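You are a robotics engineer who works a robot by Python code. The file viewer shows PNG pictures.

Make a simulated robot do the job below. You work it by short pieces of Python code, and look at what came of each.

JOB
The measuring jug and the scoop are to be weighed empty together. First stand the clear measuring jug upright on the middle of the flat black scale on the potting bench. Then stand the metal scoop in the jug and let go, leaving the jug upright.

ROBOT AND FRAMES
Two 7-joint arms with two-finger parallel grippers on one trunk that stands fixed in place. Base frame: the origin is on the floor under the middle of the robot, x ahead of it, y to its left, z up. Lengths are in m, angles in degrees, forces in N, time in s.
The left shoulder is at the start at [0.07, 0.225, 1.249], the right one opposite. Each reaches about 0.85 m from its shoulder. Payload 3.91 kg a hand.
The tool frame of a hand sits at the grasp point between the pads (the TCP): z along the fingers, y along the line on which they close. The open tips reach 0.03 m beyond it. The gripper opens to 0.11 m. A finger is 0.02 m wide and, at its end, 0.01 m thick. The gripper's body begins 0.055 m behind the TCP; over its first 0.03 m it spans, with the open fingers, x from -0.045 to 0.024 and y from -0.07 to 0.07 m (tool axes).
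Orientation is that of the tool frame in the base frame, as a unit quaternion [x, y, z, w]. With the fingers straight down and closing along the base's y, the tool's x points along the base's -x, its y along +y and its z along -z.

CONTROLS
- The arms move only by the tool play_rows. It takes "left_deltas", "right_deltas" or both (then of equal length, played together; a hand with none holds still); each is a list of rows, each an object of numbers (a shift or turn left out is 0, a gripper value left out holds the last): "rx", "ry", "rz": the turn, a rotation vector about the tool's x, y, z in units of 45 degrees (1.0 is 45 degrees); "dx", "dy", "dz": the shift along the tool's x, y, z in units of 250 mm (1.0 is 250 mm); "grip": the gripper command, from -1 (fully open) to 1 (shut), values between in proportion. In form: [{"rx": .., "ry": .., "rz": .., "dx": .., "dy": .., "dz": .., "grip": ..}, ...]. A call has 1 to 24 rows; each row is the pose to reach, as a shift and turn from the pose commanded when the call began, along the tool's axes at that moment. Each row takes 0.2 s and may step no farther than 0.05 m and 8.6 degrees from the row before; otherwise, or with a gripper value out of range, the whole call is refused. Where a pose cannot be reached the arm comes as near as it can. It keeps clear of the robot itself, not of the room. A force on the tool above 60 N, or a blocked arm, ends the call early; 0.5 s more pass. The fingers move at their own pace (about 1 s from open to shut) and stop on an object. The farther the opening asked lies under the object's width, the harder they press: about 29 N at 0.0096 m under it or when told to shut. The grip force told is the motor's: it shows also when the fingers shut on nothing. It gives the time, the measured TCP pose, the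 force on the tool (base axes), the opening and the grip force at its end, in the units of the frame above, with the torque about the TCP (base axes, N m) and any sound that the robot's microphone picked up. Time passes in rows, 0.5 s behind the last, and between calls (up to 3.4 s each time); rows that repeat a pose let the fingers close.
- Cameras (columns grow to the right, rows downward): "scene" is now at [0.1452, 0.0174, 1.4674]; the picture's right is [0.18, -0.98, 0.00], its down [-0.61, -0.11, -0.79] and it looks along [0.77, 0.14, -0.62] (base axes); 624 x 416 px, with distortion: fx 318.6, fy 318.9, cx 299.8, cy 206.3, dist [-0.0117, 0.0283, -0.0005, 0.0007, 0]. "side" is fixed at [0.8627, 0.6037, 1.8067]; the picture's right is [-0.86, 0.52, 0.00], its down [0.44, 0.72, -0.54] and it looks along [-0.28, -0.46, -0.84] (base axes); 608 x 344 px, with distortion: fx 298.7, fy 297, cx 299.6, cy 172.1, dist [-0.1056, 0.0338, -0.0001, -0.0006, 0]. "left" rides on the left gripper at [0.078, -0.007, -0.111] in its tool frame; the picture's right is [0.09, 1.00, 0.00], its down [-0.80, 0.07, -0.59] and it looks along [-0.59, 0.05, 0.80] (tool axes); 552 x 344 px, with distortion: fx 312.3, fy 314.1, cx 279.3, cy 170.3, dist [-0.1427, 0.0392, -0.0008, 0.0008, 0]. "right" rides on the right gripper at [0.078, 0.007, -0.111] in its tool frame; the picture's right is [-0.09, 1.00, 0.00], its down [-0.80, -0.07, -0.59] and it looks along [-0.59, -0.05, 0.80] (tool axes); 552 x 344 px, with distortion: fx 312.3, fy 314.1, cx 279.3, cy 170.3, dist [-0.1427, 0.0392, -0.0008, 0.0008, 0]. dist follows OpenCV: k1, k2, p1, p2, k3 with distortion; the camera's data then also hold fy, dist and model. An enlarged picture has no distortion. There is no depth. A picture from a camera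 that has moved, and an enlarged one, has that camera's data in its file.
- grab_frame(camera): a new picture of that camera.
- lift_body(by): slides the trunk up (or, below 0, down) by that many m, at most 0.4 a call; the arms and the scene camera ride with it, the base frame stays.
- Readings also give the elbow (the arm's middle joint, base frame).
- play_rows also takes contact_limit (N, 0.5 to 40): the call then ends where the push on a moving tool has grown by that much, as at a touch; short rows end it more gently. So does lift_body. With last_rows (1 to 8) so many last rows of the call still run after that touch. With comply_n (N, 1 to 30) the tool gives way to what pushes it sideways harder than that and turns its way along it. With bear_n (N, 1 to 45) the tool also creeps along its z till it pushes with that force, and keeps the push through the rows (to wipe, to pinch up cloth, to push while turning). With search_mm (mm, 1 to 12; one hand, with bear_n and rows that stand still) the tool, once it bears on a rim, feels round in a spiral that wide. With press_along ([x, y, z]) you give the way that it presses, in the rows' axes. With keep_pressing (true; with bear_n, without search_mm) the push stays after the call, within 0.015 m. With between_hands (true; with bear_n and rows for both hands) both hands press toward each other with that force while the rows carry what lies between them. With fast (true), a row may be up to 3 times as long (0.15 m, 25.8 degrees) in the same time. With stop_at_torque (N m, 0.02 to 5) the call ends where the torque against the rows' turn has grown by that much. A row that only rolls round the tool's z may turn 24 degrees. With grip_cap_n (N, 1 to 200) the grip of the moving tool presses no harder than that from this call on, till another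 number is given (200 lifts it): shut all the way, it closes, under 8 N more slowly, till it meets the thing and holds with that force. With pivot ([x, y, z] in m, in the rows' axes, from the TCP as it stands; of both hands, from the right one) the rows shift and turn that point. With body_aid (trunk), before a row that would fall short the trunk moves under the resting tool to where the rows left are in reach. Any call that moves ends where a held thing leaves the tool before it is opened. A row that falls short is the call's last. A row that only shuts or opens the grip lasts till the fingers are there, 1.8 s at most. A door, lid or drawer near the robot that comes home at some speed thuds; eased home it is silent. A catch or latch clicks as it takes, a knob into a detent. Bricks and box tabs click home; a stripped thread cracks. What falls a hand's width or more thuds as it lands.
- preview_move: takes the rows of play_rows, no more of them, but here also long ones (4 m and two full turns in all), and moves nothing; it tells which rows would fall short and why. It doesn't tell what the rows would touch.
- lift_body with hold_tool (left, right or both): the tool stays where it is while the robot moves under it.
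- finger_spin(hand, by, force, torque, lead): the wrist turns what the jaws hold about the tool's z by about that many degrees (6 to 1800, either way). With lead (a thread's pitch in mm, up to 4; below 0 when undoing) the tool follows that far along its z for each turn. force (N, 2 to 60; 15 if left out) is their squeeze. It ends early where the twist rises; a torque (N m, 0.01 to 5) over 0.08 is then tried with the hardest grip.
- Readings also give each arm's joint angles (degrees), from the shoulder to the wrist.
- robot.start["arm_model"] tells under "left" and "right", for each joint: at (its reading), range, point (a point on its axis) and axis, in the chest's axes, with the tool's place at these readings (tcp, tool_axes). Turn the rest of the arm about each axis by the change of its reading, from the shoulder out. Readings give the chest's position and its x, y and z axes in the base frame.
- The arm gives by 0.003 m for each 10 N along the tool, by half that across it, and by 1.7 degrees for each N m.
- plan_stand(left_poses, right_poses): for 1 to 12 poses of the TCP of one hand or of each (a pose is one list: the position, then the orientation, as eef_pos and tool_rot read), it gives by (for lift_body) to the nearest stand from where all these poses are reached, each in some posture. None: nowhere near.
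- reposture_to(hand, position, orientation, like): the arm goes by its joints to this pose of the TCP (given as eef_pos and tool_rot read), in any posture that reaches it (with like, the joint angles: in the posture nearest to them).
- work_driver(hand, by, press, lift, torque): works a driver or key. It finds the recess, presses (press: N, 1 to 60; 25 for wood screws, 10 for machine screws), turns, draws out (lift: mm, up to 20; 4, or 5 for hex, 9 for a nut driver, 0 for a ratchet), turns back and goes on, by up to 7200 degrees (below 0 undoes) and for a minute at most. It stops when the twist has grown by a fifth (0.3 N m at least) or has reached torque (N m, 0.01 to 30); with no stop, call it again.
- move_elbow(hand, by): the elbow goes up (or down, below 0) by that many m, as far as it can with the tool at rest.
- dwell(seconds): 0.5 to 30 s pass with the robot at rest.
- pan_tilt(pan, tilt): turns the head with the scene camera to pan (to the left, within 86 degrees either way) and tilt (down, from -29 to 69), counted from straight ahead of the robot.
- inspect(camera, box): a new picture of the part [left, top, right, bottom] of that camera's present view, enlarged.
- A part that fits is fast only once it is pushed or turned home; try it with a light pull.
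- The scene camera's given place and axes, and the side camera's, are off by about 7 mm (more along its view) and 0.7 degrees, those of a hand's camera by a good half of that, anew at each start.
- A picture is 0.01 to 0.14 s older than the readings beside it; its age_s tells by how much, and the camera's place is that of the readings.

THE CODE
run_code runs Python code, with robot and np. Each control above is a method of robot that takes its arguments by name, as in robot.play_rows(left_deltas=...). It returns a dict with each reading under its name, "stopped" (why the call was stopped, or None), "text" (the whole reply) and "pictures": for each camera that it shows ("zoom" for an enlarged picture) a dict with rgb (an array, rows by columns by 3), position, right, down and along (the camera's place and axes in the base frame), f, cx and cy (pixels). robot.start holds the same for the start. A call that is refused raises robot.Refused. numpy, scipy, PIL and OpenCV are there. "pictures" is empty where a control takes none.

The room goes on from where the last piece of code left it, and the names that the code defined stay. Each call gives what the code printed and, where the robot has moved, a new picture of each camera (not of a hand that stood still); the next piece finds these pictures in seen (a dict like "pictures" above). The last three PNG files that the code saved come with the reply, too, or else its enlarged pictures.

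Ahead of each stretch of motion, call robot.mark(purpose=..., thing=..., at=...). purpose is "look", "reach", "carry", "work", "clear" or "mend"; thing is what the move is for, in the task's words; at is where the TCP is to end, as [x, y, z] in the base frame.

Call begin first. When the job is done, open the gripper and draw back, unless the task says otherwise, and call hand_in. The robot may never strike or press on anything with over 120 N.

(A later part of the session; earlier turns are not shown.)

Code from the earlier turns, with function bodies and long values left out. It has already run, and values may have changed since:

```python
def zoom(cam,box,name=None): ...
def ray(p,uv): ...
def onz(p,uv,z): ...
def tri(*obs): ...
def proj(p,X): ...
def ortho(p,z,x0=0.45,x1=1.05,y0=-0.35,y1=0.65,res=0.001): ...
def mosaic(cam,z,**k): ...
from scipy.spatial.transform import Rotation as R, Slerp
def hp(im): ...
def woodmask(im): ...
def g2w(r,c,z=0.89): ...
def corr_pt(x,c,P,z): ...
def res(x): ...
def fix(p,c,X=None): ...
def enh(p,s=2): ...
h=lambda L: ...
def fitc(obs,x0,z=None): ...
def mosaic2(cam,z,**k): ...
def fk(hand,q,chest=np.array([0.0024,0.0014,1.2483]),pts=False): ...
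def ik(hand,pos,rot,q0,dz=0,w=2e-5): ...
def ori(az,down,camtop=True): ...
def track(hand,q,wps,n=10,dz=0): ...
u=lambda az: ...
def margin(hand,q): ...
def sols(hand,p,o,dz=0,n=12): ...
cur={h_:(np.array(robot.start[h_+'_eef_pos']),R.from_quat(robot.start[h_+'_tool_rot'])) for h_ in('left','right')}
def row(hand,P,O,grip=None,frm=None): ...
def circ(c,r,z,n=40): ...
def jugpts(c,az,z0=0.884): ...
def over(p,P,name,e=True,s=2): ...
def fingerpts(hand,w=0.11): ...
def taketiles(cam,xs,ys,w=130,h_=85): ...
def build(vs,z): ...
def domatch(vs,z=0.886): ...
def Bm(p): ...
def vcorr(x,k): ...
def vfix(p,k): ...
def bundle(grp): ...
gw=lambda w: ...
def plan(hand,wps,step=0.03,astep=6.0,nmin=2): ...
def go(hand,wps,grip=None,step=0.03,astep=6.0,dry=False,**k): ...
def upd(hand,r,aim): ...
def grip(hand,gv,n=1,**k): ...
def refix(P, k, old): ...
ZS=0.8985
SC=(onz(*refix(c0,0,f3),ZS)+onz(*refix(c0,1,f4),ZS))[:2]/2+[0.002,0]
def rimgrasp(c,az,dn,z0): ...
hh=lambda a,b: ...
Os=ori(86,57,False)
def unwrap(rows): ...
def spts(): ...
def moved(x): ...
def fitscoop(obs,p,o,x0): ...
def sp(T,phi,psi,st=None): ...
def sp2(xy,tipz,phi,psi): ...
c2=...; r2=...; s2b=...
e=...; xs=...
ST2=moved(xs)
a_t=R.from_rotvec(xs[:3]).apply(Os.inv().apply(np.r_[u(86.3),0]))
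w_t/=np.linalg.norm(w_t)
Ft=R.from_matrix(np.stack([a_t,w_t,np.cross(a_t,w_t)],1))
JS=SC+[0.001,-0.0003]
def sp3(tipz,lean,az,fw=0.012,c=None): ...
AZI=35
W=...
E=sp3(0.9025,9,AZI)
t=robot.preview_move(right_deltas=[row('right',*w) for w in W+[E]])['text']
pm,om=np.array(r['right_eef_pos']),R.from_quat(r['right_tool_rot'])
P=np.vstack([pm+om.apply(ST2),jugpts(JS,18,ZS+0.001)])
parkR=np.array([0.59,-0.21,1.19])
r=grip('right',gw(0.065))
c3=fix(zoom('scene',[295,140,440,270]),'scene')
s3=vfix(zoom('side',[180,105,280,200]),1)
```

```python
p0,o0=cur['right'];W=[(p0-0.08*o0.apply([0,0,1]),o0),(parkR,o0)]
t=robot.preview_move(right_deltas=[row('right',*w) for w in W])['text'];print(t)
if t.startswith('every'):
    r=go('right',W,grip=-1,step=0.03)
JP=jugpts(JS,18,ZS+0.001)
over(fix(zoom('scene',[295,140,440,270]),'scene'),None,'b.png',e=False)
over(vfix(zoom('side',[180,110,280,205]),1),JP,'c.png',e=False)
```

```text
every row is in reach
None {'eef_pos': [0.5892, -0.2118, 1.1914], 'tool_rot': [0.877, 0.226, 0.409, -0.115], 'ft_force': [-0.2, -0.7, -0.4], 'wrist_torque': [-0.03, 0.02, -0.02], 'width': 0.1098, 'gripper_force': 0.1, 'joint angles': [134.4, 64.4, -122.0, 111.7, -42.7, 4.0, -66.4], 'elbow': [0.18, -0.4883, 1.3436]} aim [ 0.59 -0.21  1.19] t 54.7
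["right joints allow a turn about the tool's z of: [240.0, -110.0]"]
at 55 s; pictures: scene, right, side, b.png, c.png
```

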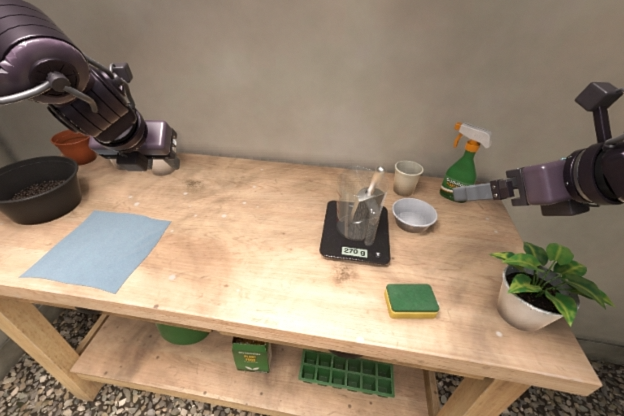

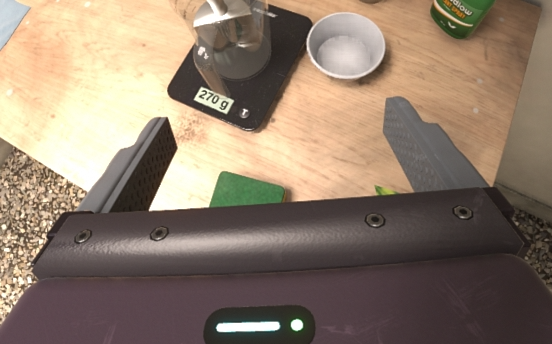

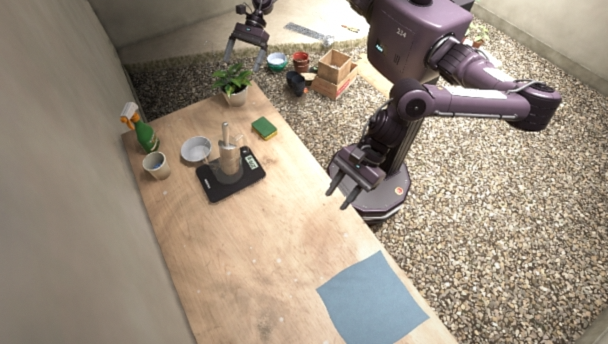

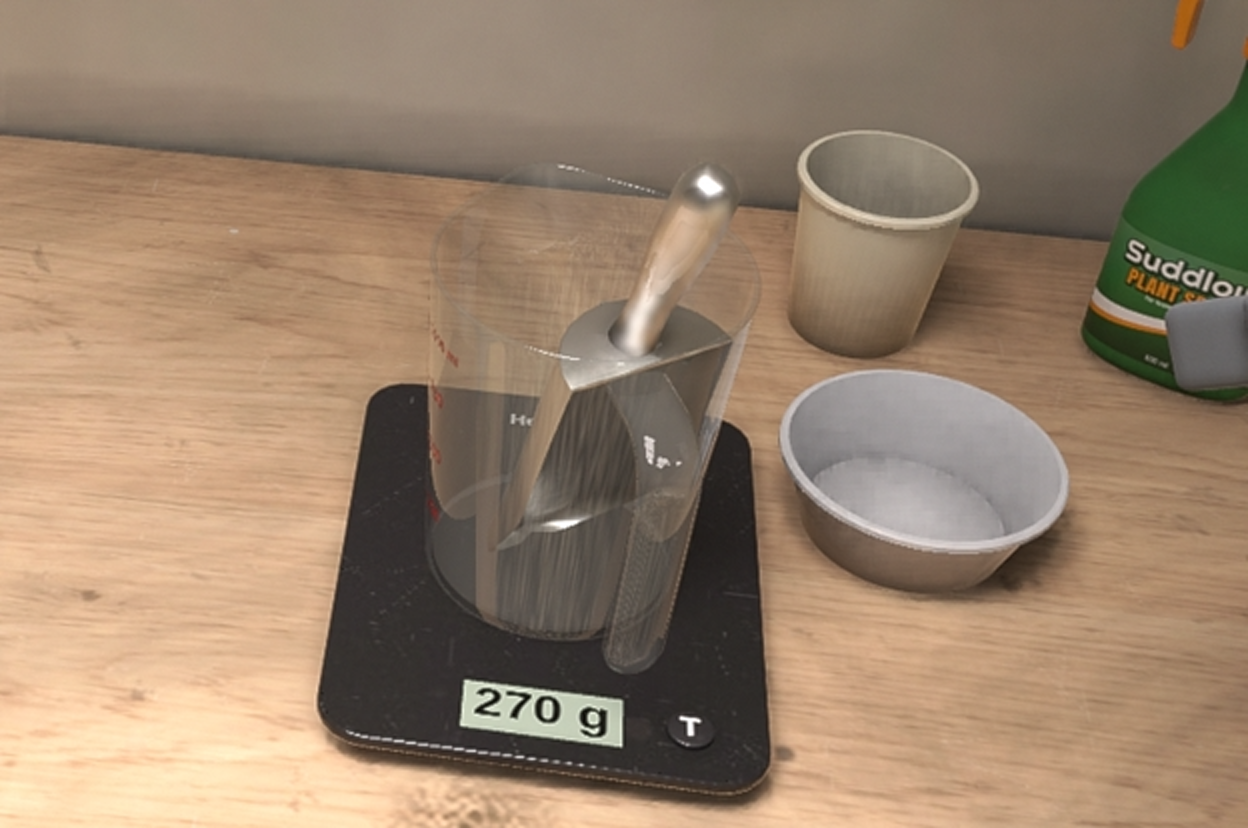

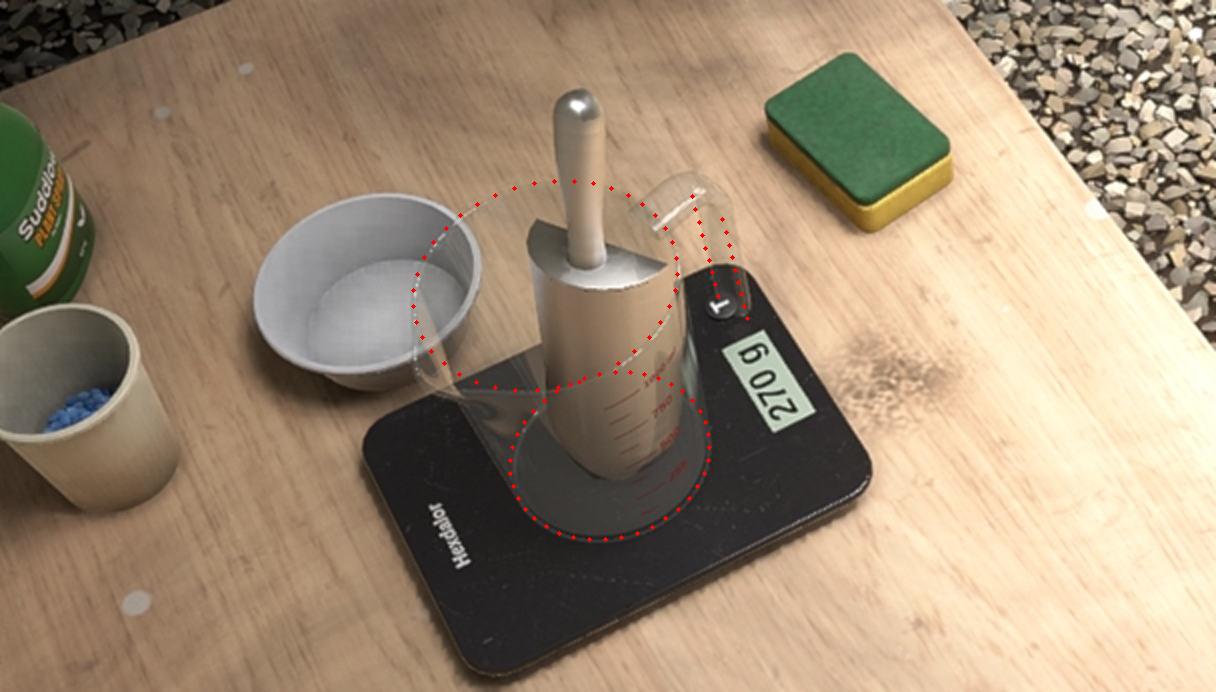

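Request:
hand_in()

```text
Handed in.
```

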